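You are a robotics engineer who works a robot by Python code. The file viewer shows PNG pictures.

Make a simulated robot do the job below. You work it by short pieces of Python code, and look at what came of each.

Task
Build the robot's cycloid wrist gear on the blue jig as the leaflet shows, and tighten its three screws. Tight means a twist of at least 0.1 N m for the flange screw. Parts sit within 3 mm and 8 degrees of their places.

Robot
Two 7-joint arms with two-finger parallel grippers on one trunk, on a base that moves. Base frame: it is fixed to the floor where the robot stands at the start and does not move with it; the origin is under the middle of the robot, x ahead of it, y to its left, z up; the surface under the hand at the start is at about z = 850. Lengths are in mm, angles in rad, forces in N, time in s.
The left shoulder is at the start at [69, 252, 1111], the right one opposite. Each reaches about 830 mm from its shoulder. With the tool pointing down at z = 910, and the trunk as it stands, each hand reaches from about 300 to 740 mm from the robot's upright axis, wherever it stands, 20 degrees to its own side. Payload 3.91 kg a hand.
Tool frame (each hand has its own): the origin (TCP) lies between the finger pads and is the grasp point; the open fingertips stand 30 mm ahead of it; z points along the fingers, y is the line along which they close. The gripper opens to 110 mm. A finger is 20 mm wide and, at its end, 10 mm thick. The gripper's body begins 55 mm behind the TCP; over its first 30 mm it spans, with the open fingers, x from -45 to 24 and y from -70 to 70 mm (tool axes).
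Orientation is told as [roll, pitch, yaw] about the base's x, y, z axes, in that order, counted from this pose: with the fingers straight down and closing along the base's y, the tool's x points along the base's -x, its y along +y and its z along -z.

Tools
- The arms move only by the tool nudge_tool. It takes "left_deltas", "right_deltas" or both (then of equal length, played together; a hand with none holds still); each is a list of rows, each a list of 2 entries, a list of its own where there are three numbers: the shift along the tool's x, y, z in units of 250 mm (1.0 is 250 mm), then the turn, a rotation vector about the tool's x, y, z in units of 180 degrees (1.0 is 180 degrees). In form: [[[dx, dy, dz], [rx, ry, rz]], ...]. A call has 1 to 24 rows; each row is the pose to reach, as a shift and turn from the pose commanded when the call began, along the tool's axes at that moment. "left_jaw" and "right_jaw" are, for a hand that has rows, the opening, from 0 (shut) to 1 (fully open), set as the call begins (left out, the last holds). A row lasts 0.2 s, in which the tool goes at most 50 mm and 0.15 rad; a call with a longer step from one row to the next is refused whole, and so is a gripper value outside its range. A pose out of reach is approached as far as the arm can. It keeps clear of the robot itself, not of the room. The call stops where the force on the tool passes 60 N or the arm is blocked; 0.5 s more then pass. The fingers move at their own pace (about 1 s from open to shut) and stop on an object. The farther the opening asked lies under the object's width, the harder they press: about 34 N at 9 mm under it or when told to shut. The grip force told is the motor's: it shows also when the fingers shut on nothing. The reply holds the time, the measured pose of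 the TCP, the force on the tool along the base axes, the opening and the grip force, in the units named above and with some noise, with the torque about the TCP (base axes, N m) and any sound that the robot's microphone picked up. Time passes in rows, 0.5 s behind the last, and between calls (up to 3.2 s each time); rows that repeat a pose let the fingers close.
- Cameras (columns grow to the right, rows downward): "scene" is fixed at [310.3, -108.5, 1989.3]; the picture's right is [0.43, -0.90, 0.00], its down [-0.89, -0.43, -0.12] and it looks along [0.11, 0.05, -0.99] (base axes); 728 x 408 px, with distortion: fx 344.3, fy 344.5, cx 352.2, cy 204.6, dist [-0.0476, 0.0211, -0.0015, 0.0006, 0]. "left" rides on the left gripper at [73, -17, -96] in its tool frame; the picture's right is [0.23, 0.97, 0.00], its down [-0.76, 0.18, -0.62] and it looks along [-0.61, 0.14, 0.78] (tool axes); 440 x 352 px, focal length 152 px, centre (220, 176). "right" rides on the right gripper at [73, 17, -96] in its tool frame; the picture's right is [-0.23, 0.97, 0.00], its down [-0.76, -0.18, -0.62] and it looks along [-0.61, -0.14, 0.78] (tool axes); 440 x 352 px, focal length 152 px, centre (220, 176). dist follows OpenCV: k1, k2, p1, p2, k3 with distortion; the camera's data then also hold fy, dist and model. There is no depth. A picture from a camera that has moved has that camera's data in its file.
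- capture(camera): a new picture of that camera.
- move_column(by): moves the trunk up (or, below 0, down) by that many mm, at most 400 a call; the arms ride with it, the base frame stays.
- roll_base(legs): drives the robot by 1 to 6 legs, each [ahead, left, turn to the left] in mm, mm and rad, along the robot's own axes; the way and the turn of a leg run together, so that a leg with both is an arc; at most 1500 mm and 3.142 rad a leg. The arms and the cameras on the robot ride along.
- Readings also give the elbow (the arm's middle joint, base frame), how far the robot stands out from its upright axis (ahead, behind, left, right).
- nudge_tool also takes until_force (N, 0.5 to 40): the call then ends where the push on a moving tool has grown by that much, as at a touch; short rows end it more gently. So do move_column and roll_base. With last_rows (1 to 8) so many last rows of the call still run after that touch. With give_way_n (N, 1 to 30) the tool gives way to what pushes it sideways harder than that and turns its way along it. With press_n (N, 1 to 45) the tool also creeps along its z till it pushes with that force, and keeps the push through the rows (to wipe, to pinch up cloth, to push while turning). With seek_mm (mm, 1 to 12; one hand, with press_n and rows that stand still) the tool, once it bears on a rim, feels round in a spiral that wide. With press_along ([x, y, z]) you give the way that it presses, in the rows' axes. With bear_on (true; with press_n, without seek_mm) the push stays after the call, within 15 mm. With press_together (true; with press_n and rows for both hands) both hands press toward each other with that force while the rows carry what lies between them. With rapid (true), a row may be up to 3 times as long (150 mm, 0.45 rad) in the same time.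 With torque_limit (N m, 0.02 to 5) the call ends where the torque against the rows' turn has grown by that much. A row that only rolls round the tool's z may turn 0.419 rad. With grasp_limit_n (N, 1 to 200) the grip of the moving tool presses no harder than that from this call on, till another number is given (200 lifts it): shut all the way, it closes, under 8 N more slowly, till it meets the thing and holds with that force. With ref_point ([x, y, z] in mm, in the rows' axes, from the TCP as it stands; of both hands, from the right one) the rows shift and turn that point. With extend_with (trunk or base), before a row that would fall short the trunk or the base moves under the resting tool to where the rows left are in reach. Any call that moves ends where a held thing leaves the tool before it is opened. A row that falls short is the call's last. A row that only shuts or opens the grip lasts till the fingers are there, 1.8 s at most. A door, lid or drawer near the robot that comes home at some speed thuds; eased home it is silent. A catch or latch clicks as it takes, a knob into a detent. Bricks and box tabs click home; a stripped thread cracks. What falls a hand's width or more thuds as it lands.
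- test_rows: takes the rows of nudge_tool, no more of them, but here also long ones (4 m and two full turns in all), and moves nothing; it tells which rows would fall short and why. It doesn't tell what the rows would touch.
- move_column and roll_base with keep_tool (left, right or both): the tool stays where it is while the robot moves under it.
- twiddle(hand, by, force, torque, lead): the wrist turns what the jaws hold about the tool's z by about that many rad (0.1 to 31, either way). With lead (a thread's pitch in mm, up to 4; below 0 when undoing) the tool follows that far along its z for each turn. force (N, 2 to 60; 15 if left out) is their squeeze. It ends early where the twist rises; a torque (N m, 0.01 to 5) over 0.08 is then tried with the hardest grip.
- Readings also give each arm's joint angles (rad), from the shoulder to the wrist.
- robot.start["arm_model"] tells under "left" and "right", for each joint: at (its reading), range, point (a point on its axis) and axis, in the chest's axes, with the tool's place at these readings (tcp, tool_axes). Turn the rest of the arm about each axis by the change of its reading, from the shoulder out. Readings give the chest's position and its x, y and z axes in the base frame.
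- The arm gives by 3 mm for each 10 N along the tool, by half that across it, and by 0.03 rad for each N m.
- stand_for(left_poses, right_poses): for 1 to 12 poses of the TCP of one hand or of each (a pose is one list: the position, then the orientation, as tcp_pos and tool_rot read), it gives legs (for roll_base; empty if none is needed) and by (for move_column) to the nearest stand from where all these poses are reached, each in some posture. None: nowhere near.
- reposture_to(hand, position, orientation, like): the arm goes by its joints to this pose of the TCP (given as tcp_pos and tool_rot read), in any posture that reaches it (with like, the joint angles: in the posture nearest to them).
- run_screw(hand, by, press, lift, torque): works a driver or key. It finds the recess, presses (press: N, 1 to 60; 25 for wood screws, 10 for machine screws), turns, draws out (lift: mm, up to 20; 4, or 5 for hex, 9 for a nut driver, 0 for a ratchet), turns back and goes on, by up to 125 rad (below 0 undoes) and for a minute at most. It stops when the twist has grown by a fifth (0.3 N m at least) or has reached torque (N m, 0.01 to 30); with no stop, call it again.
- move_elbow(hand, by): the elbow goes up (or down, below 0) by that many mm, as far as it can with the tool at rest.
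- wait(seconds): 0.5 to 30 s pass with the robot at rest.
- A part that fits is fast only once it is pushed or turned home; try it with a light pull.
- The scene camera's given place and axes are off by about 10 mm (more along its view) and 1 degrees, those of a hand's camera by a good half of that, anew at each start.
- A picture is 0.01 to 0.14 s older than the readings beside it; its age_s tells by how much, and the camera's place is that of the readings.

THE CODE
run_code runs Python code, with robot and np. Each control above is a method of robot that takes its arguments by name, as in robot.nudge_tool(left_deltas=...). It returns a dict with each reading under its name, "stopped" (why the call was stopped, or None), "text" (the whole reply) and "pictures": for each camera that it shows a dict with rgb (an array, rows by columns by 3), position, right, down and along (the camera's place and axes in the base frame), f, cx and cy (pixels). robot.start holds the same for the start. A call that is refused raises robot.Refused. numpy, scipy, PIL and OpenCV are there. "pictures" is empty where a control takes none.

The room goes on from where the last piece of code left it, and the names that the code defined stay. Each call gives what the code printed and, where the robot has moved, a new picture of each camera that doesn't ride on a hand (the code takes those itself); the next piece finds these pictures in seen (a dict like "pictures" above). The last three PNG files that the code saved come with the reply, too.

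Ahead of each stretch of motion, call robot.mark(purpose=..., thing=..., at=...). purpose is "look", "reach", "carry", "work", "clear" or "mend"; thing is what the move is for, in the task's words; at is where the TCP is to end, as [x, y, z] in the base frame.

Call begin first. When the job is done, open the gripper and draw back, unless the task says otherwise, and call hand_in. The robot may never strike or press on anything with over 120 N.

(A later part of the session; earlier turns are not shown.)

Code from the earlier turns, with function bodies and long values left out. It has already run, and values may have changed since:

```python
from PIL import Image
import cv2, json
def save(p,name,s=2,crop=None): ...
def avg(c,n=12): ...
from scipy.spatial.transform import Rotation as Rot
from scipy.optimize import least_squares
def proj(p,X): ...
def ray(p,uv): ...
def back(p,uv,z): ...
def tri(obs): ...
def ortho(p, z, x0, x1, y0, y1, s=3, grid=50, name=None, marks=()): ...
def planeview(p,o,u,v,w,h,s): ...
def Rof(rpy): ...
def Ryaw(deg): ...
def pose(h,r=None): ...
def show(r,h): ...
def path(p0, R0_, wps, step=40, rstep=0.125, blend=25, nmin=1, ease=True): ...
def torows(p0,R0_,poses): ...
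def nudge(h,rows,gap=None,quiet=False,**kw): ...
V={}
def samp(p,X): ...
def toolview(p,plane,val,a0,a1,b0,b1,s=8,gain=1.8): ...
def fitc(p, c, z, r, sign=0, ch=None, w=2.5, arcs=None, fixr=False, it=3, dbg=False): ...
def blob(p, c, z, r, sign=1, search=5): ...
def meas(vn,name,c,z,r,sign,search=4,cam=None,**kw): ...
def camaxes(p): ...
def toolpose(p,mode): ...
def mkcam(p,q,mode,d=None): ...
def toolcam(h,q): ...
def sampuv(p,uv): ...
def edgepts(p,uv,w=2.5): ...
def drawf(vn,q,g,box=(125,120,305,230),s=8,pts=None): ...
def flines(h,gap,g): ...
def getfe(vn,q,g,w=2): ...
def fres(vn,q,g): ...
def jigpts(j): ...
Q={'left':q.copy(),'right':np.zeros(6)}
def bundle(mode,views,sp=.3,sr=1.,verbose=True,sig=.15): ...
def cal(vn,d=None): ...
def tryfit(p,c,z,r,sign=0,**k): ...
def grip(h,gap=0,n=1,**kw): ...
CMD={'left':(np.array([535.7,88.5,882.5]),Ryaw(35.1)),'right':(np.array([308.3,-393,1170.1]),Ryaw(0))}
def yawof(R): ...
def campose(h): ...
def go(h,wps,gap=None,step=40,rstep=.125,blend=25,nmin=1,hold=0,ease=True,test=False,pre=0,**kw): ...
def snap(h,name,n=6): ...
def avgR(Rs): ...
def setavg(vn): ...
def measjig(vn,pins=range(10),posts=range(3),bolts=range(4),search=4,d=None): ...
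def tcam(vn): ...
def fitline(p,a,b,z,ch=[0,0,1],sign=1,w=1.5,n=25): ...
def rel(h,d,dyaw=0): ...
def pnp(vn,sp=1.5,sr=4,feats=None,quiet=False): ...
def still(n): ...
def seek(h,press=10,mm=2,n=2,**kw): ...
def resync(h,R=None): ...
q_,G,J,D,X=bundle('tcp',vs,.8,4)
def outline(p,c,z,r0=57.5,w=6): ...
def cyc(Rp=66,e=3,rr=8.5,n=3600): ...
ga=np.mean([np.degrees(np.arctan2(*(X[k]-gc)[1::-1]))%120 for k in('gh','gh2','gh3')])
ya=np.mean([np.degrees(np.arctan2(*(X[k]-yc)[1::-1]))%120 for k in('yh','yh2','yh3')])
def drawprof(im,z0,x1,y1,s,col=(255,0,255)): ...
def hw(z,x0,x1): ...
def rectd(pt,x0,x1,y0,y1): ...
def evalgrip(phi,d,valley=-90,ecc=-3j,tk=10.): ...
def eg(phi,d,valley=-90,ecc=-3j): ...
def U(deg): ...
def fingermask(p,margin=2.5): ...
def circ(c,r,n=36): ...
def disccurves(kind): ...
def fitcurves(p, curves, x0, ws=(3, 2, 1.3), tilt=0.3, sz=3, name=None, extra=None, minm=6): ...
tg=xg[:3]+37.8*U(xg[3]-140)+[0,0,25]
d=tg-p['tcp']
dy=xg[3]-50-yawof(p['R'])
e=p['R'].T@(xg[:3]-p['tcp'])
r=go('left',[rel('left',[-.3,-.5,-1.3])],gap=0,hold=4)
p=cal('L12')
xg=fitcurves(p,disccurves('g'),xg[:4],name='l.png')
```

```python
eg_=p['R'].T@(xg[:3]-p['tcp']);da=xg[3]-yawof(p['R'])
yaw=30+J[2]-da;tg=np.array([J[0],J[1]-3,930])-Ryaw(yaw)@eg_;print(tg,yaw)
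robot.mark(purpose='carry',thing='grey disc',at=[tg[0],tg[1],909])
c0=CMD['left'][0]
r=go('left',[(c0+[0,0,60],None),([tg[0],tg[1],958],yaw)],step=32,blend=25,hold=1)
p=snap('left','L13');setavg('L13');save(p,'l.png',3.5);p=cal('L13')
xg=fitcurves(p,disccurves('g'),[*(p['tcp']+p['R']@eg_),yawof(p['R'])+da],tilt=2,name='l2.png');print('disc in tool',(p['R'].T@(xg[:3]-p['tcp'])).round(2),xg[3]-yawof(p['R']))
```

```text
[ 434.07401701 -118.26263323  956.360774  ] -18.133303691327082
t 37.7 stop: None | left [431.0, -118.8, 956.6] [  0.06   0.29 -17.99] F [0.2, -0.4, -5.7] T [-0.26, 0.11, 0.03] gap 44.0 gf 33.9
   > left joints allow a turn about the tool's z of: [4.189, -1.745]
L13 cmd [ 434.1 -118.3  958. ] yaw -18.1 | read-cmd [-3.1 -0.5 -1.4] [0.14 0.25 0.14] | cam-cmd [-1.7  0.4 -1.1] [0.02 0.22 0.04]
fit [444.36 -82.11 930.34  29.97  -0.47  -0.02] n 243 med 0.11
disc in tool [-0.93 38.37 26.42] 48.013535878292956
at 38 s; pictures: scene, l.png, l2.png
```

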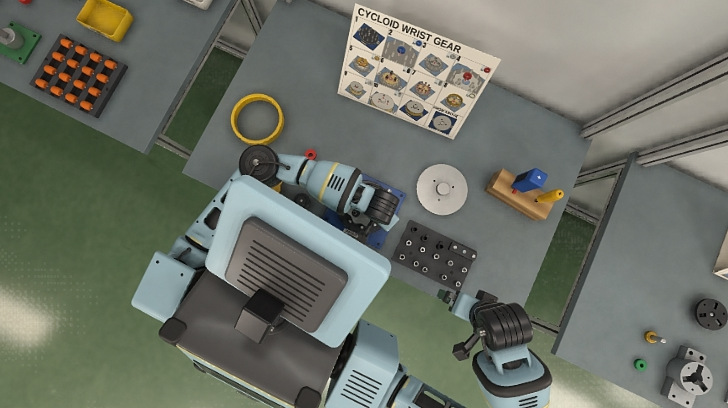

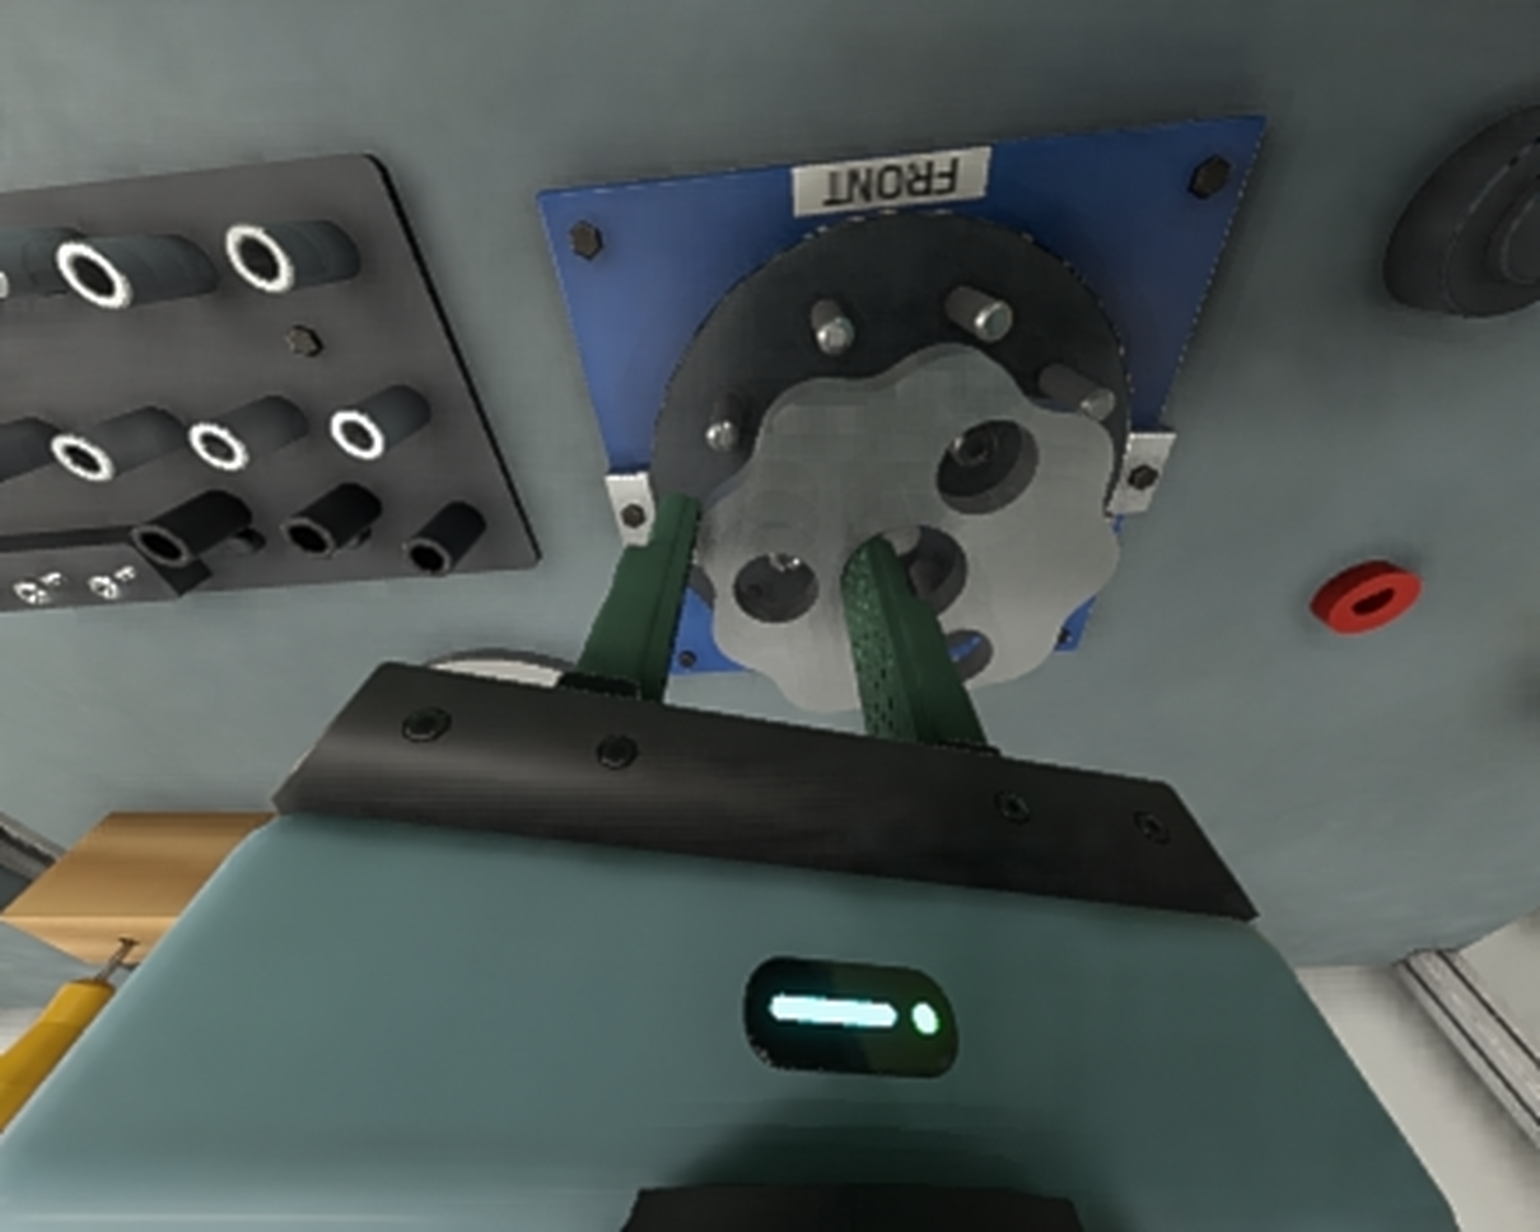

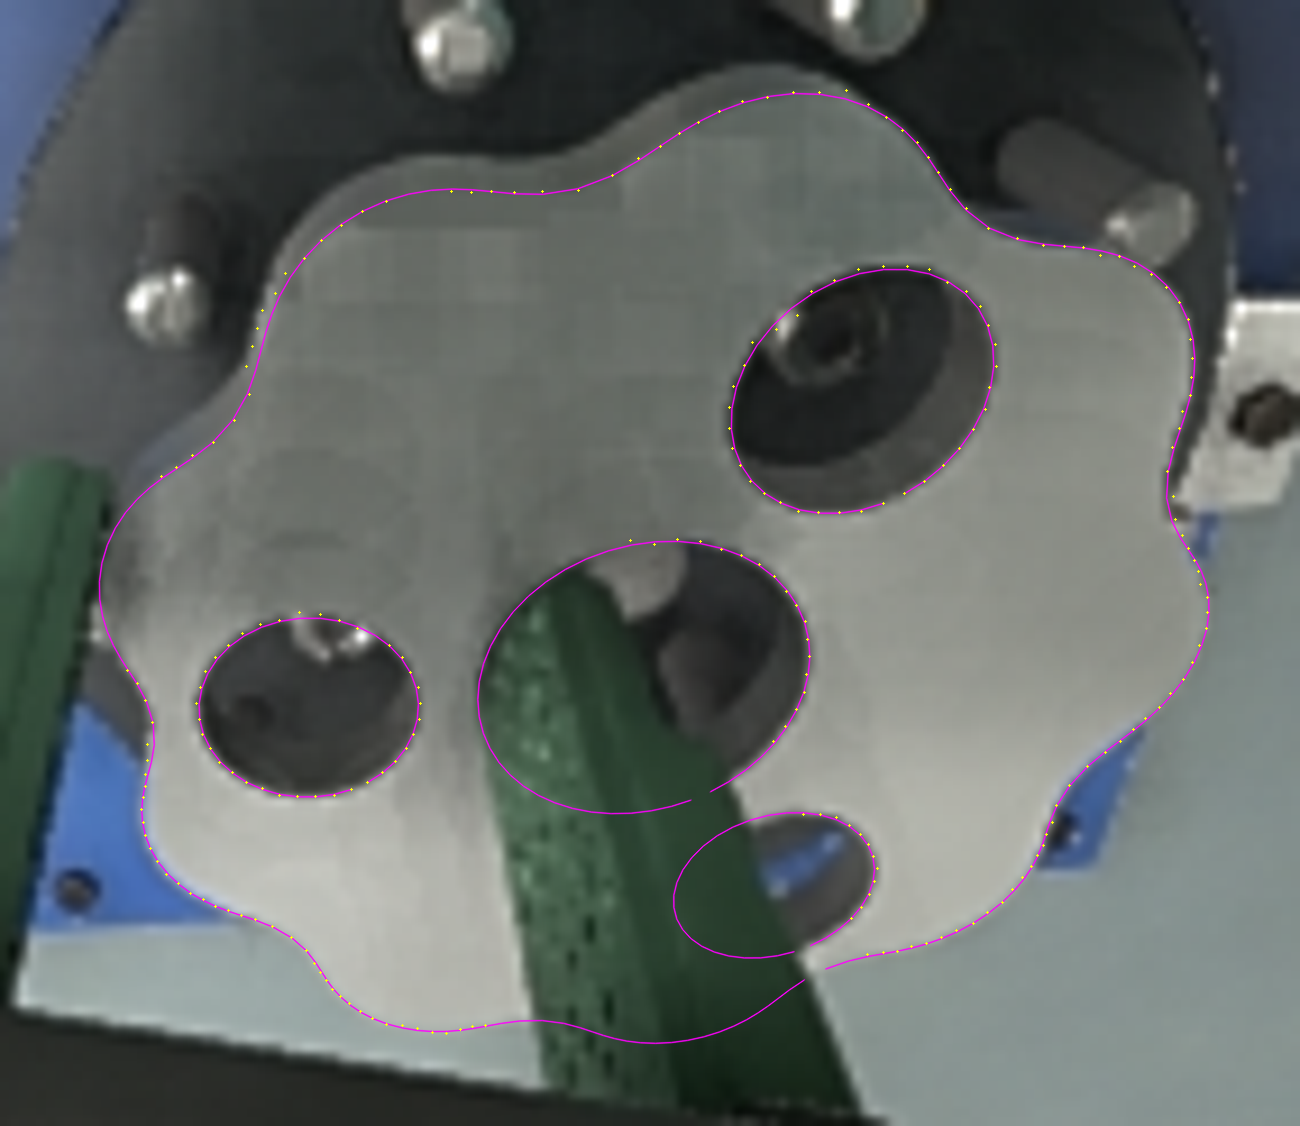

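```python
measjig('L13',[1,2,3,4],[],[1,2,3]);p=pnp('L13')
ortho(p,855,335,560,-195,35,6,grid=10,name='l.png');ortho(cal('L9',D['L9']),873,335,560,-195,35,6,grid=10,name='l2.png');ortho(cal('L1',D['L1']),873,335,560,-195,35,6,grid=10,name='l3.png');
```

```text
L13 pin1 [408.24 -23.34 902.75] r 3.40 res 0.28 n 65
L13 pin2 [384.25 -57.7  902.75] r 4.57 res 0.06 n 72
L13 pin3 [384.37 -99.64 902.75] r 3.49 res 0.13 n 72
L13 pin4 [ 408.02 -132.38  902.75] r 3.72 res 0.14 n 71
L13 bolt1 [ 534.7  -170.25  857.99] r 5.04 res 0.21 n 72
L13 bolt2 [360.27  14.12 857.99] r 5.12 res 0.22 n 72
L13 bolt3 [ 360.11 -169.94  857.99] r 4.80 res 0.21 n 72
L13 pnp [-0.29 -0.6   0.2  -3.62  2.92 -0.68] n 7 rms px 0.45 true tcp [ 431.42 -118.95  956.95] yaw -18.08 tilt [-0.4  -0.13] true-cmd [-2.66 -0.68 -1.05]
at 38 s; pictures: l.png, l2.png, l3.png
```

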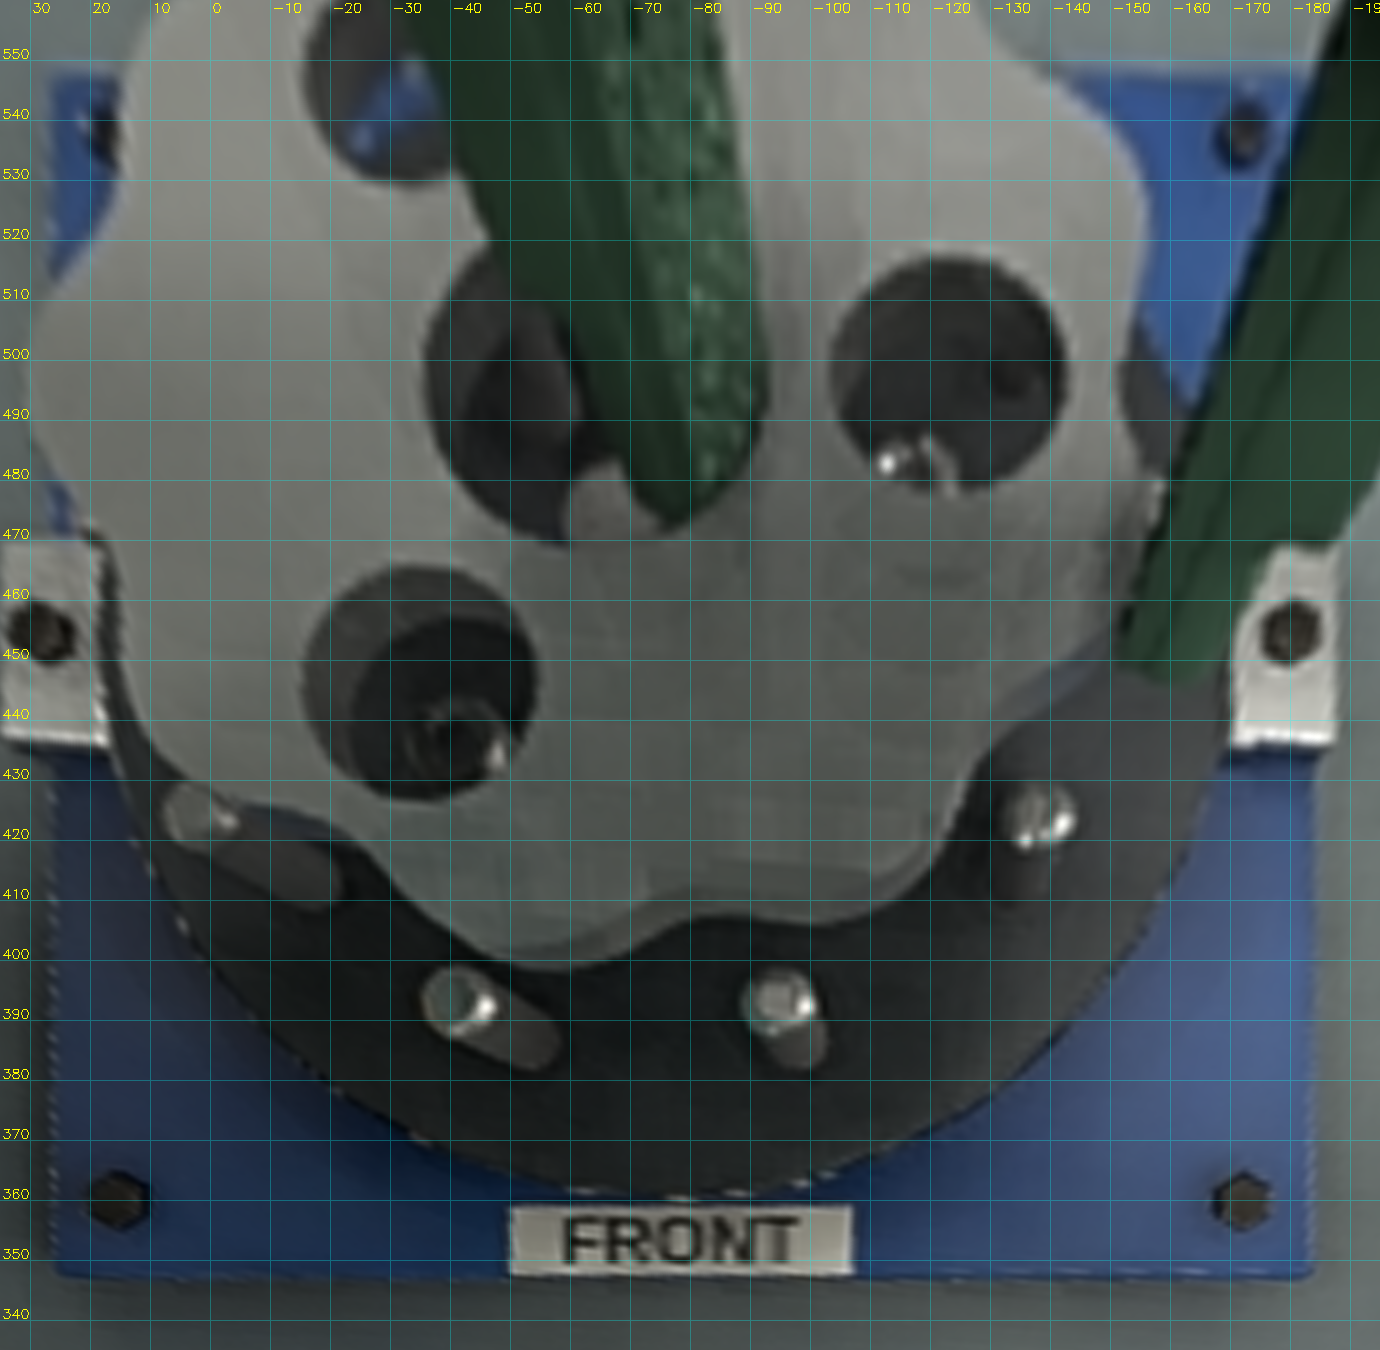

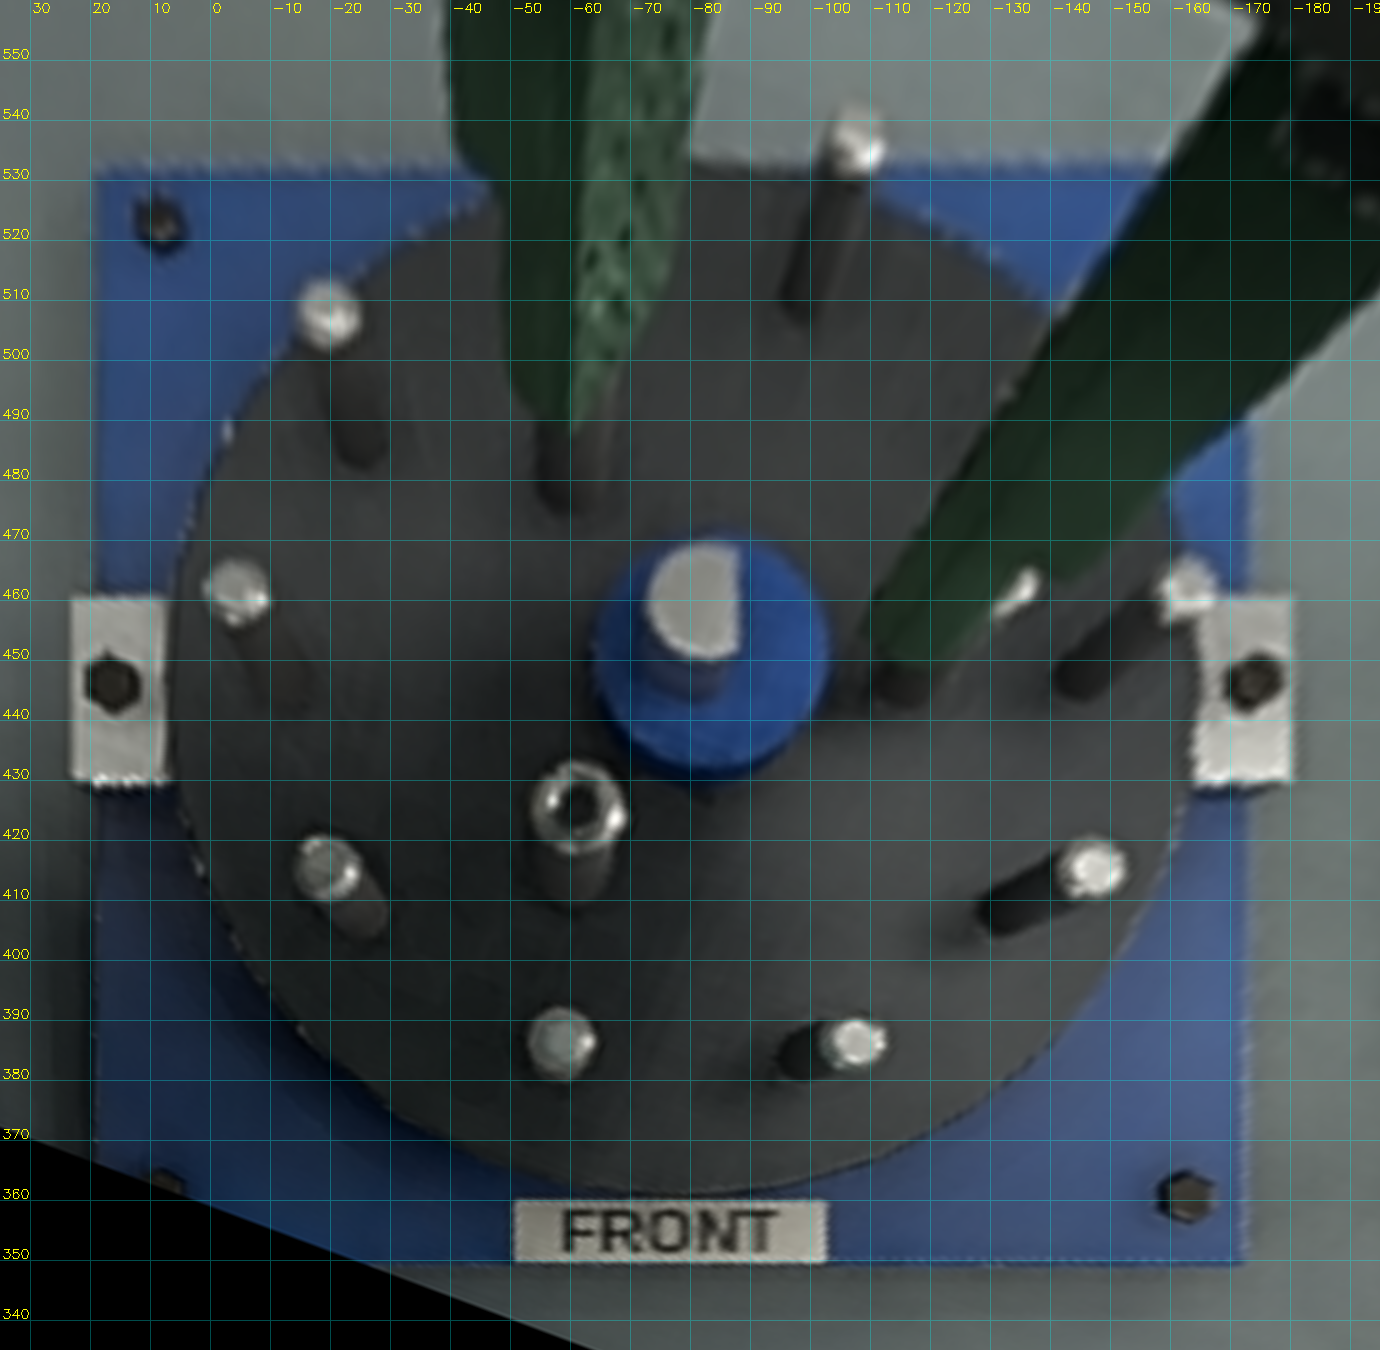

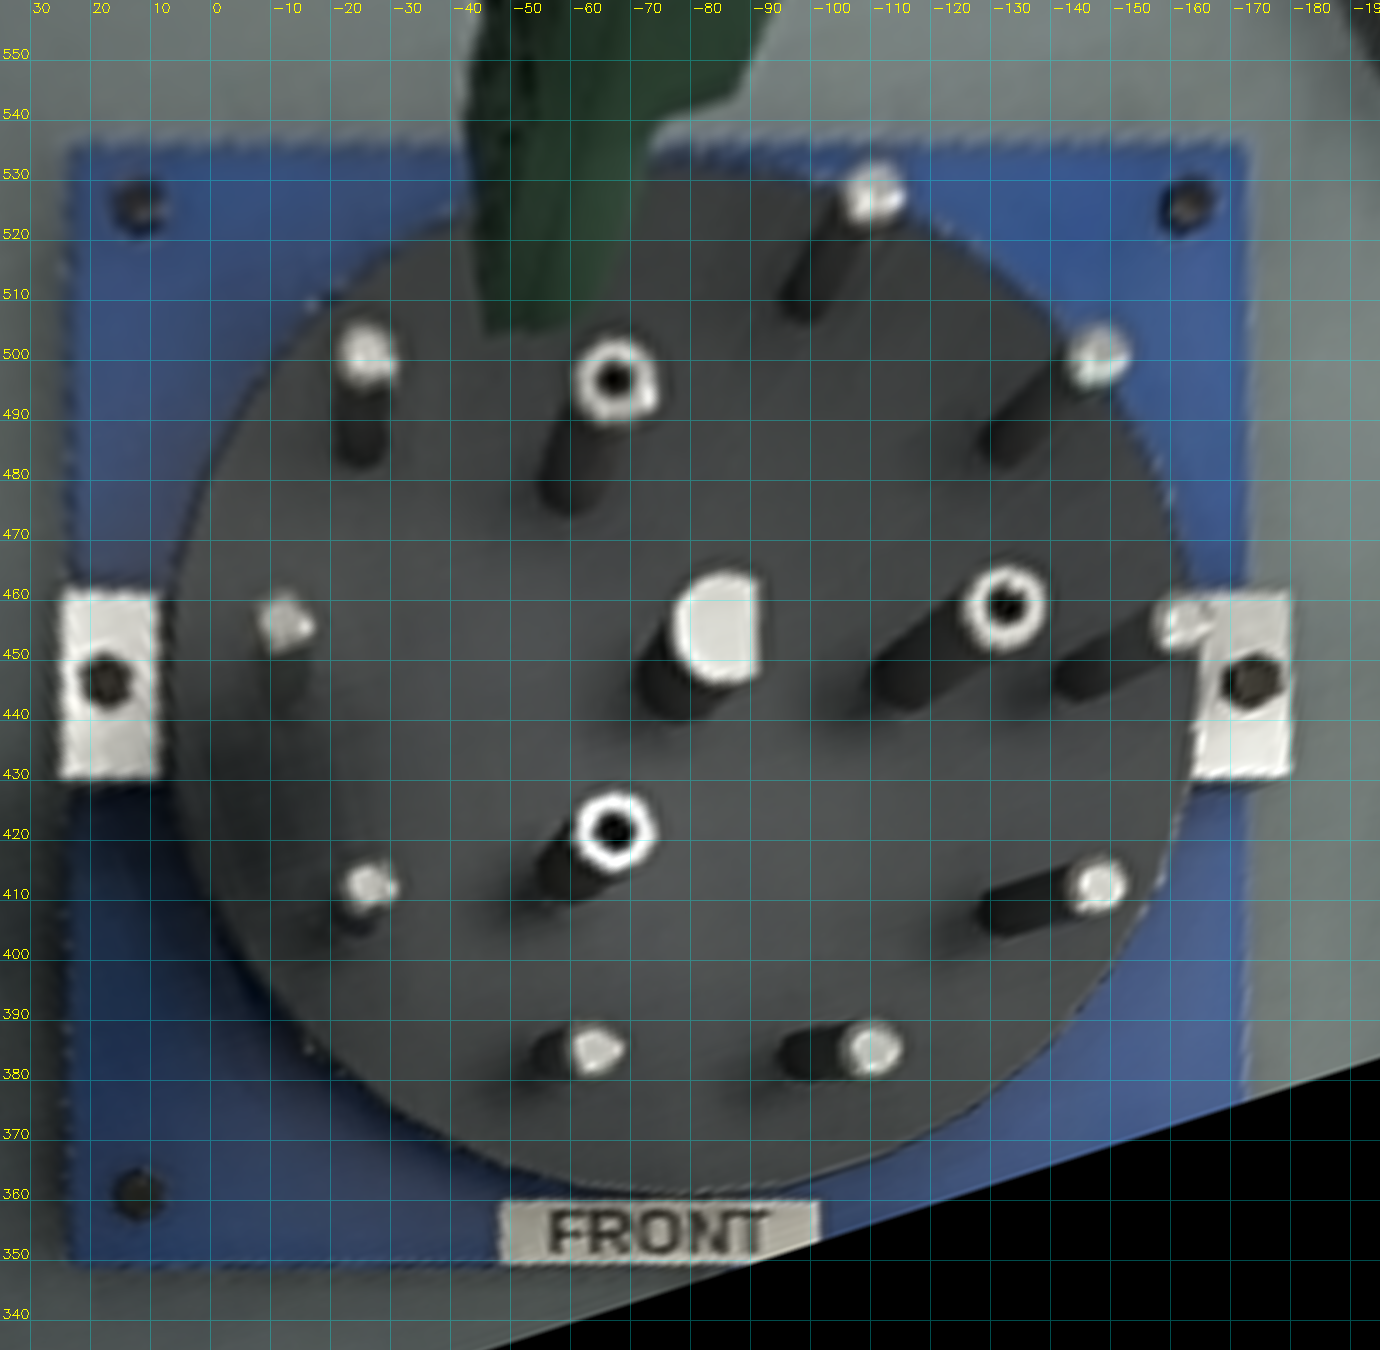

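```python
MK=['a','b','zpl','lx0','lx1','ly','Rb','zb','cy0','cy1','cx','zc','rp','zp','rq','zq','bx','by','zbo','rbo','zcb','cby']
M=dict(a=99.3,b=104.3,zpl=856.,lx0=-99,lx1=-88,ly=28,Rb=85.3,zb=872.5,cy0=86,cy1=102,cx=15.3,zc=871,rp=4.4,zp=902,rq=6.0,zq=907.5,bx=87.2,by=92.3,zbo=858,rbo=4.7,zcb=873,cby=94)
def seg(a,b,z,n): return np.c_[np.linspace(a,b,n+2)[1:-1],np.full(n,z)]
def c3(x,y,r,z,n=24): c=circ(x+1j*y,r,n);return np.c_[c.real,c.imag,np.full(n,z)]
def jigcurves(m):
    C={};a,b,z=m['a'],m['b'],m['zpl']
    for i,(u,v) in enumerate([((a,b),(a,-b)),((-a,b),(-a,-b)),((a,b),(-a,b)),((a,-b),(-a,-b))]):C['pl%d'%i]=seg(u,v,z,40)
    C['la0']=seg((m['lx1'],m['ly']),(m['lx1'],-m['ly']),z+.3,14)
    for s in(1,-1):
        C['la%d'%s]=seg((m['lx0'],s*m['ly']),(m['lx1'],s*m['ly']),z+.3,6)
        C['co%d'%s]=seg((m['cx'],s*m['cy1']),(-m['cx'],s*m['cy1']),m['zc'],10)
        for t in(1,-1):
            C['ce%d%d'%(s,t)]=seg((t*m['cx'],s*m['cy0']),(t*m['cx'],s*m['cy1']),m['zc'],6)
            C['bo%d%d'%(s,t)]=c3(t*m['bx'],s*m['by'],m['rbo'],m['zbo'],16)
        C['cb%d'%s]=c3(0,s*m['cby'],m['rbo'],m['zcb'],16)
    C['base']=c3(0,0,m['Rb'],m['zb'],120)
    for k in range(10):C['pin%d'%k]=c3(*(66*U(90+36*k))[:2],m['rp'],m['zp'],16)
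    for k in range(3):C['post%d'%k]=c3(*(37*U(-90+120*k))[:2],m['rq'],m['zq'],20)
    return C
JP=np.array([446.9,-79.1,0.0])
def j2w(P,jp=None):
    jp=JP if jp is None else jp;c,s=np.cos(np.radians(jp[2])),np.sin(np.radians(jp[2]))
    return np.c_[jp[0]+c*P[:,0]-s*P[:,1],jp[1]+s*P[:,0]+c*P[:,1],P[:,2]]
def polymask(p,Ps,m=None):
    m=np.zeros((352,440),np.uint8) if m is None else m
    cv2.fillConvexPoly(m,cv2.convexHull((proj(p,Ps)-.5).round().astype(np.int32)),1);return m
def cylpts(x,y,r,z0,z1): return np.vstack([c3(x,y,r,z0),c3(x,y,r,z1)])
def collect(vn,d,C,w,minm=7):
    p=cal(vn,d);fm=fingermask(p)
    for Ps in V[vn].get('occ',[]): fm=fm|(polymask(p,p['tcp']+Ps@p['R'].T)>0)
    low=fm|(polymask(p,j2w(cylpts(0,0,M['Rb']+1,M['zpl'],M['zb'])))>0)
    for s in(1,-1): low|=polymask(p,j2w(np.array([[x,s*y,z] for x in(-17,17) for y in(85,104) for z in(M['zpl'],M['zc']+1)])))>0
    hi=np.zeros((352,440),np.uint8)
    for Ps in V[vn].get('wocc',[]): polymask(p,Ps,hi)
    for k in range(10):polymask(p,j2w(cylpts(*(66*U(90+36*k))[:2],5.5,M['zb'],M['zp']+2)),hi)
    hi=hi>0;o={}
    for k,c in C.items():
        if k in V[vn].get('skip',()):continue
        Pw=j2w(c)
        if ((Pw-p['position'])@p['along']).min()<20:continue
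        uv=proj(p,Pw);e,ok,m=edgepts(p,uv,w);t=np.gradient(uv,axis=0);t/=np.linalg.norm(t,axis=1,keepdims=True)
        mk=(low|hi) if k[:2] in('pl','la','bo') else (fm if k[:2] in('pi','po') or k in EXTRA else fm|hi)
        ins=(uv[:,0]>3)&(uv[:,0]<437)&(uv[:,1]>3)&(uv[:,1]<349);ii=np.clip(uv,0,[439,351]).astype(int)
        ok=(m>minm)&ins&~mk[ii[:,1],ii[:,0]]&(np.linalg.norm(e-uv,axis=1)<w*.9)
        if ok.sum()>=3:o[k]=(np.where(ok)[0],e[ok],np.stack([-t[:,1],t[:,0]],1)[ok])
    return o
EXTRA={}
def eres(vn,d,C,E,jp=None,q=None):
    p=mkcam(V[vn],Q[V[vn]['hand']] if q is None else q,'tcp',d);P=np.vstack([C[k][E[k][0]] for k in E])
    return ((proj(p,j2w(P,jp))-np.vstack([E[k][1] for k in E]))*np.vstack([E[k][2] for k in E])).sum(1)
def drawjig(vn,name,E=None,k=4,box=(0,0,440,240),more=()):
    p=cal(vn,D[vn]);im=np.array(Image.fromarray(np.clip(p['f32']*1.3,0,255).astype(np.uint8)).crop(box).resize(((box[2]-box[0])*k,(box[3]-box[1])*k),Image.BICUBIC))
    for c in [j2w(c) for c in list(jigcurves(M).values())+list(EXTRA.values())]+list(more):
        if ((c-p['position'])@p['along']).min()>20:cv2.polylines(im,[((proj(p,c)-box[:2])*k*16).astype(np.int32)],False,(255,0,255),1,cv2.LINE_AA,4)
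    for v in (E or {}).values():
        for e in v[1]:cv2.circle(im,tuple(((e-box[:2])*k).astype(int)),1,(255,255,0),-1)
    Image.fromarray(im).save(name)
for v in('L5','L6','L7','L8'):V[v]['occ']=[cylpts(0,0,20,22,34)]
V['L13']['occ']=[cylpts(-.9,38.4,62,26,37)]
vs=['L1','L5','L6','L8','L9','L10','L13'];D['L10']=np.zeros(6)
for w in(2,1.5,1.2,1.2):
    EE={v:collect(v,D[v],jigcurves(M),w) for v in vs};n=len(MK)
    def f(x):
        m=dict(zip(MK,x[:n]));C=jigcurves(m);d=x[n+3:].reshape(-1,6)
        return np.concatenate([eres(v,d[i],C,EE[v],x[n:n+3])/.3 for i,v in enumerate(vs)]+[(d[:,:3]/.8).ravel(),(d[:,3:]/4).ravel(),(x[:n]-[M[k] for k in MK])/3])
    s=least_squares(f,np.r_[[M[k] for k in MK],JP,np.ravel([D[v] for v in vs])],loss='cauchy',max_nfev=15)
    M=dict(zip(MK,s.x[:n]));JP=s.x[n:n+3];D.update(zip(vs,s.x[n+3:].reshape(-1,6)))
print({k:round(float(v),2) for k,v in M.items()},JP,np.median(abs(s.fun))*.3)
for v in vs:print(v,D[v].round(2))
drawjig('L13','l.png',EE['L13'],5,(100,0,420,220));drawjig('L8','l2.png',EE['L8'],5,(50,0,370,220))
```

```text
{'a': 99.21, 'b': 104.34, 'zpl': 856.39, 'lx0': -98.43, 'lx1': -87.91, 'ly': 28.26, 'Rb': 86.66, 'zb': 872.36, 'cy0': 86.16, 'cy1': 103.77, 'cx': 15.89, 'zc': 868.61, 'rp': 4.42, 'zp': 902.68, 'rq': 6.03, 'zq': 908.41, 'bx': 87.06, 'by': 92.06, 'zbo': 858.58, 'rbo': 4.88, 'zcb': 870.99, 'cby': 95.95} [446.65379488 -78.7318244   -0.04773385] 0.20683156537286945
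L1 [-0.58 -0.26 -0.62 -4.07  5.59 -0.4 ]
L5 [ 0.87  1.46 -1.34 -0.27  3.81  6.59]
L6 [-0.14  0.26 -0.07  0.1   2.86 -0.93]
L8 [ 0.06 -0.15  0.16 -0.81  5.08 10.72]
L9 [ 0.55  0.39  0.18 -0.21  4.06 -1.42]
L10 [-0.08 -0.14  0.5  -1.    2.14 -1.41]
L13 [-0.27 -0.57  0.14 -1.56  3.46 -0.59]
at 38 s; pictures: l.png, l2.png
```

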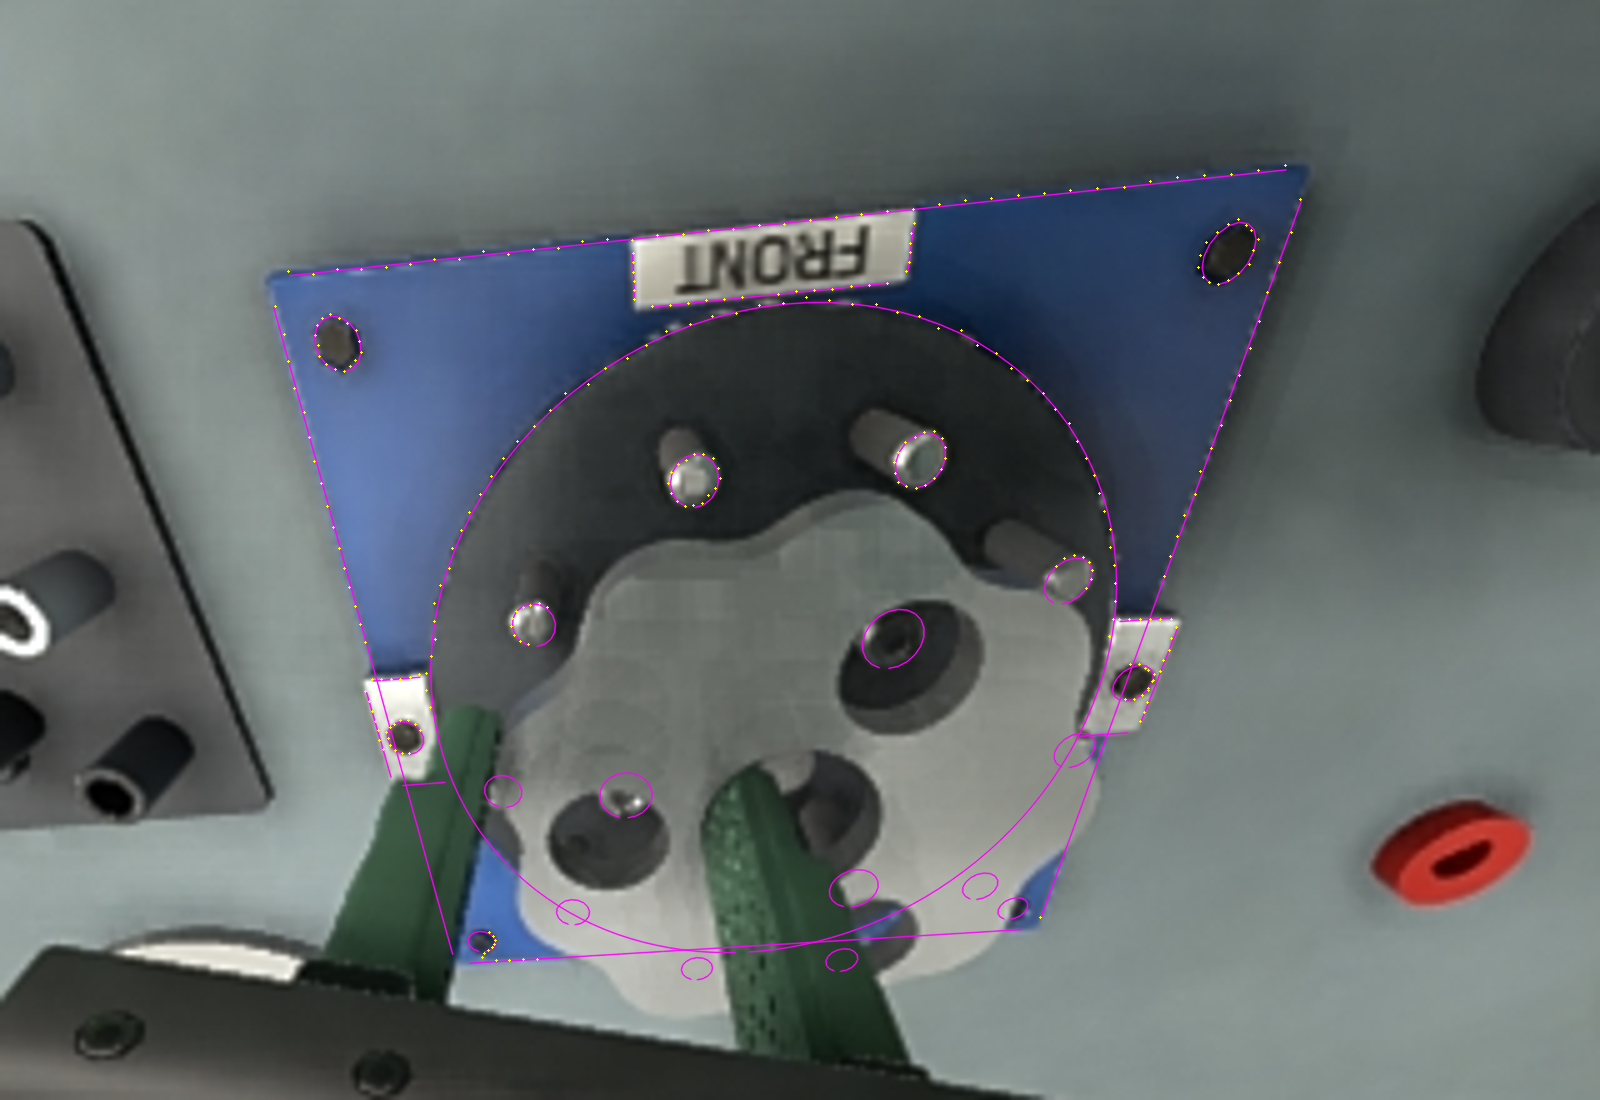

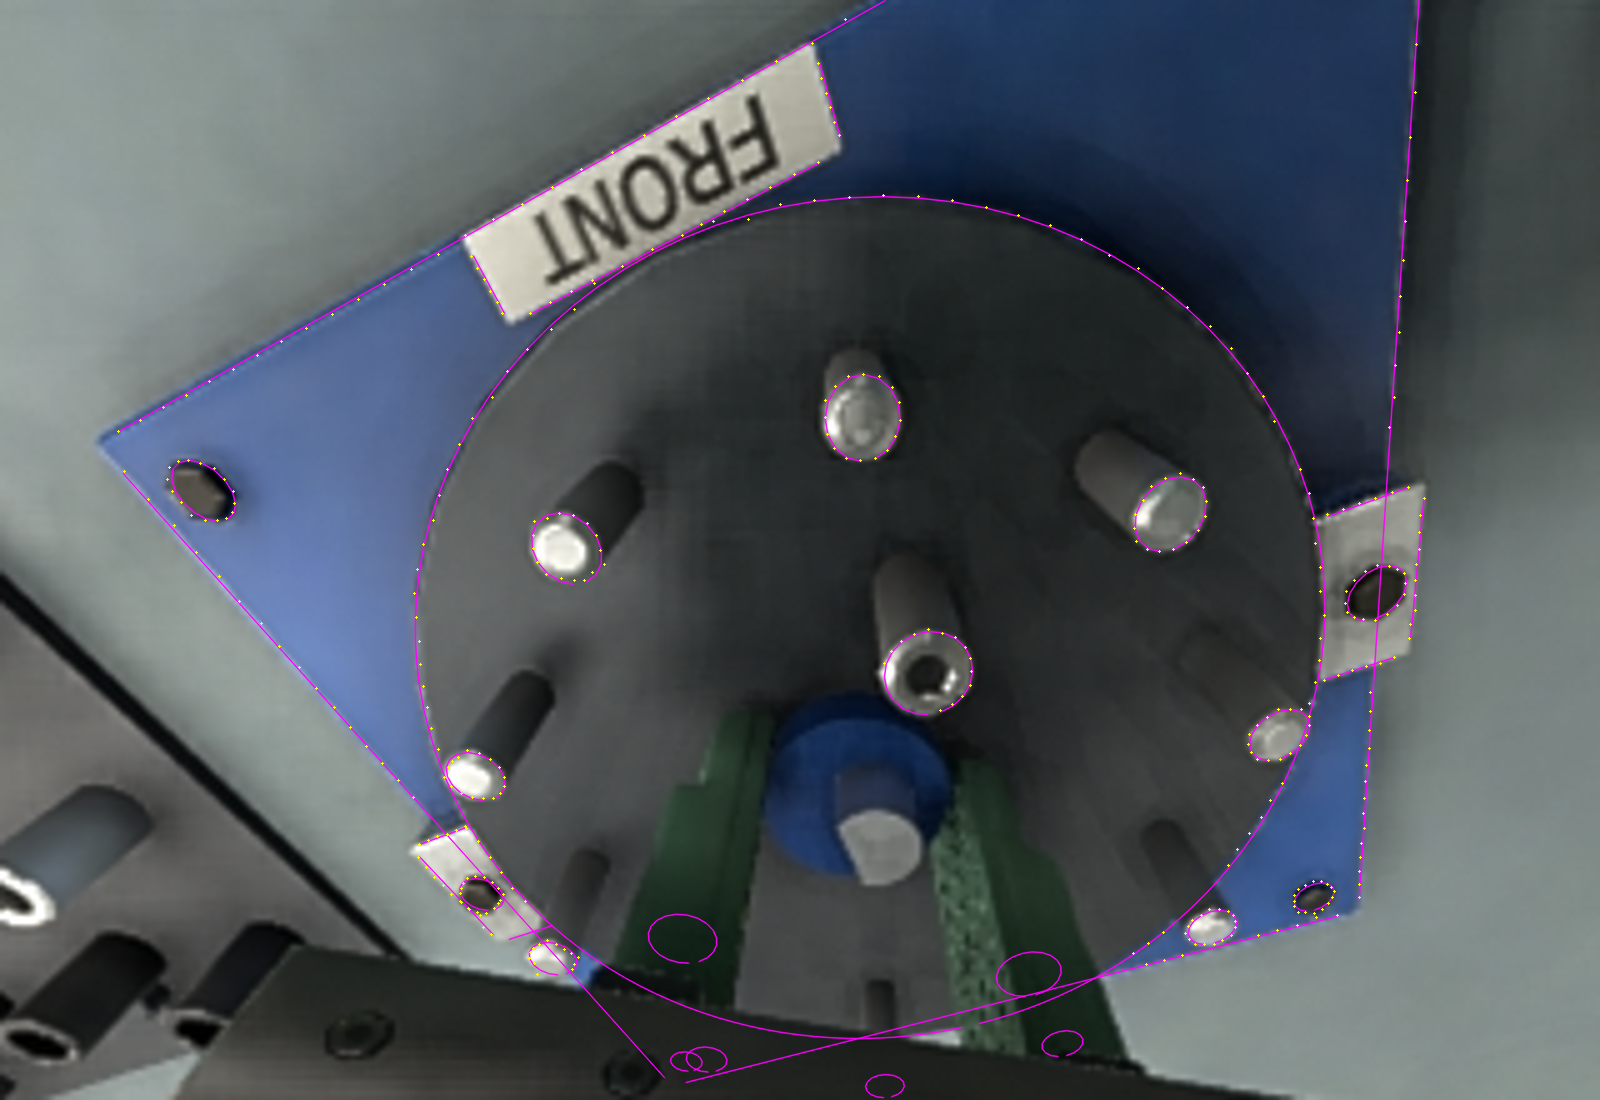

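```python
D0={'left':np.array([0,0,0,-1,3.5,0.]),'right':np.zeros(6)}
def loc(vn,d=None,ws=(3,2,1.3,1.2),name=None,sp=1.5,sr=4,**kw):
    h=V[vn]['hand'];d=D0[h].copy() if d is None else np.array(d,float);C=jigcurves(M);C.update(EXTRA)
    for w in ws:
        E=collect(vn,d,C,w)
        s=least_squares(lambda d:np.r_[eres(vn,d,C,E)/max(.3,w/4),(d-D0[h])/[sp,sp,sp,sr,sr,2*sr]],d,loss='cauchy');d=s.x
    D[vn]=d;p=cal(vn,d);V[vn]['E']=E
    print(vn,'loc',d.round(2),'n',len(s.fun)-6,'med %.2f'%(np.median(abs(s.fun))*.3),'| tcp',p['tcp'].round(2),'yaw %.2f'%yawof(p['R']),'true-cmd',(p['tcp']-V[vn]['cmd'][0]).round(2))
    if name:drawjig(vn,name,E,**kw)
    return p
def look(h,vn,occ=None,n=6,**kw):
    snap(h,vn,n);setavg(vn)
    if occ is not None:V[vn]['occ']=occ
    return V[vn]
p=loc('L13');xg=fitcurves(p,disccurves('g'),[*(p['tcp']+p['R']@eg_),yawof(p['R'])+da],tilt=2)
GT=np.array([JP[0],JP[1]-3,M['zb']+10])
d=GT+[0,0,13]-xg[:3];dy=30+JP[2]-xg[3];print(d,dy)
r=go('left',[rel('left',[d[0],d[1],-8],dy),rel('left',d,dy)],step=14,blend=3,until_force=5)
look('left','L14',V['L13']['occ']);p=loc('L14',name='l.png',k=5,box=(100,0,420,220))
xg=fitcurves(p,disccurves('g'),[*(p['tcp']+p['R']@eg_),yawof(p['R'])+da],tilt=2);print('to go',GT-xg[:3],30+JP[2]-xg[3])
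```

```text
L13 loc [-0.24 -0.56  0.13 -1.65  3.69 -0.65] n 299 med 0.19 | tcp [ 431.46 -118.91  956.88] yaw -18.08 true-cmd [-2.61 -0.64 -1.12]
fit [444.05 -82.73 930.36  29.93  -0.56   0.2 ] n 243 med 0.11
[  2.60583317   0.99364684 -34.99712094] 0.018602202406473367
t 39.5 stop: None | left [435.6, -116.8, 922.1] [  0.4    0.23 -17.93] F [0.1, 0.6, -7.0] T [-0.26, 0.07, 0.0] gap 44.0 gf 34.1
   > left joints allow a turn about the tool's z of: [4.189, -1.745]
L14 cmd [ 436.7 -117.3  923. ] yaw -18.1 | read-cmd [-1.1  0.5 -0.9] [0.45 0.09 0.18] | cam-cmd [-1.5 -0.  -1.6] [0.2  0.16 0.02]
L14 loc [-0.9  -0.23 -0.14 -2.79  2.58 -1.42] n 370 med 0.22 | tcp [ 434.5  -117.27  921.59] yaw -18.10 true-cmd [-2.18 -0.   -1.41]
fit [447.13 -81.02 895.34  29.93  -0.4   -0.07] n 246 med 0.11
to go [ -0.47450773  -0.71112813 -12.98257426] 0.02147724901282899
at 40 s; pictures: scene, l.png
```

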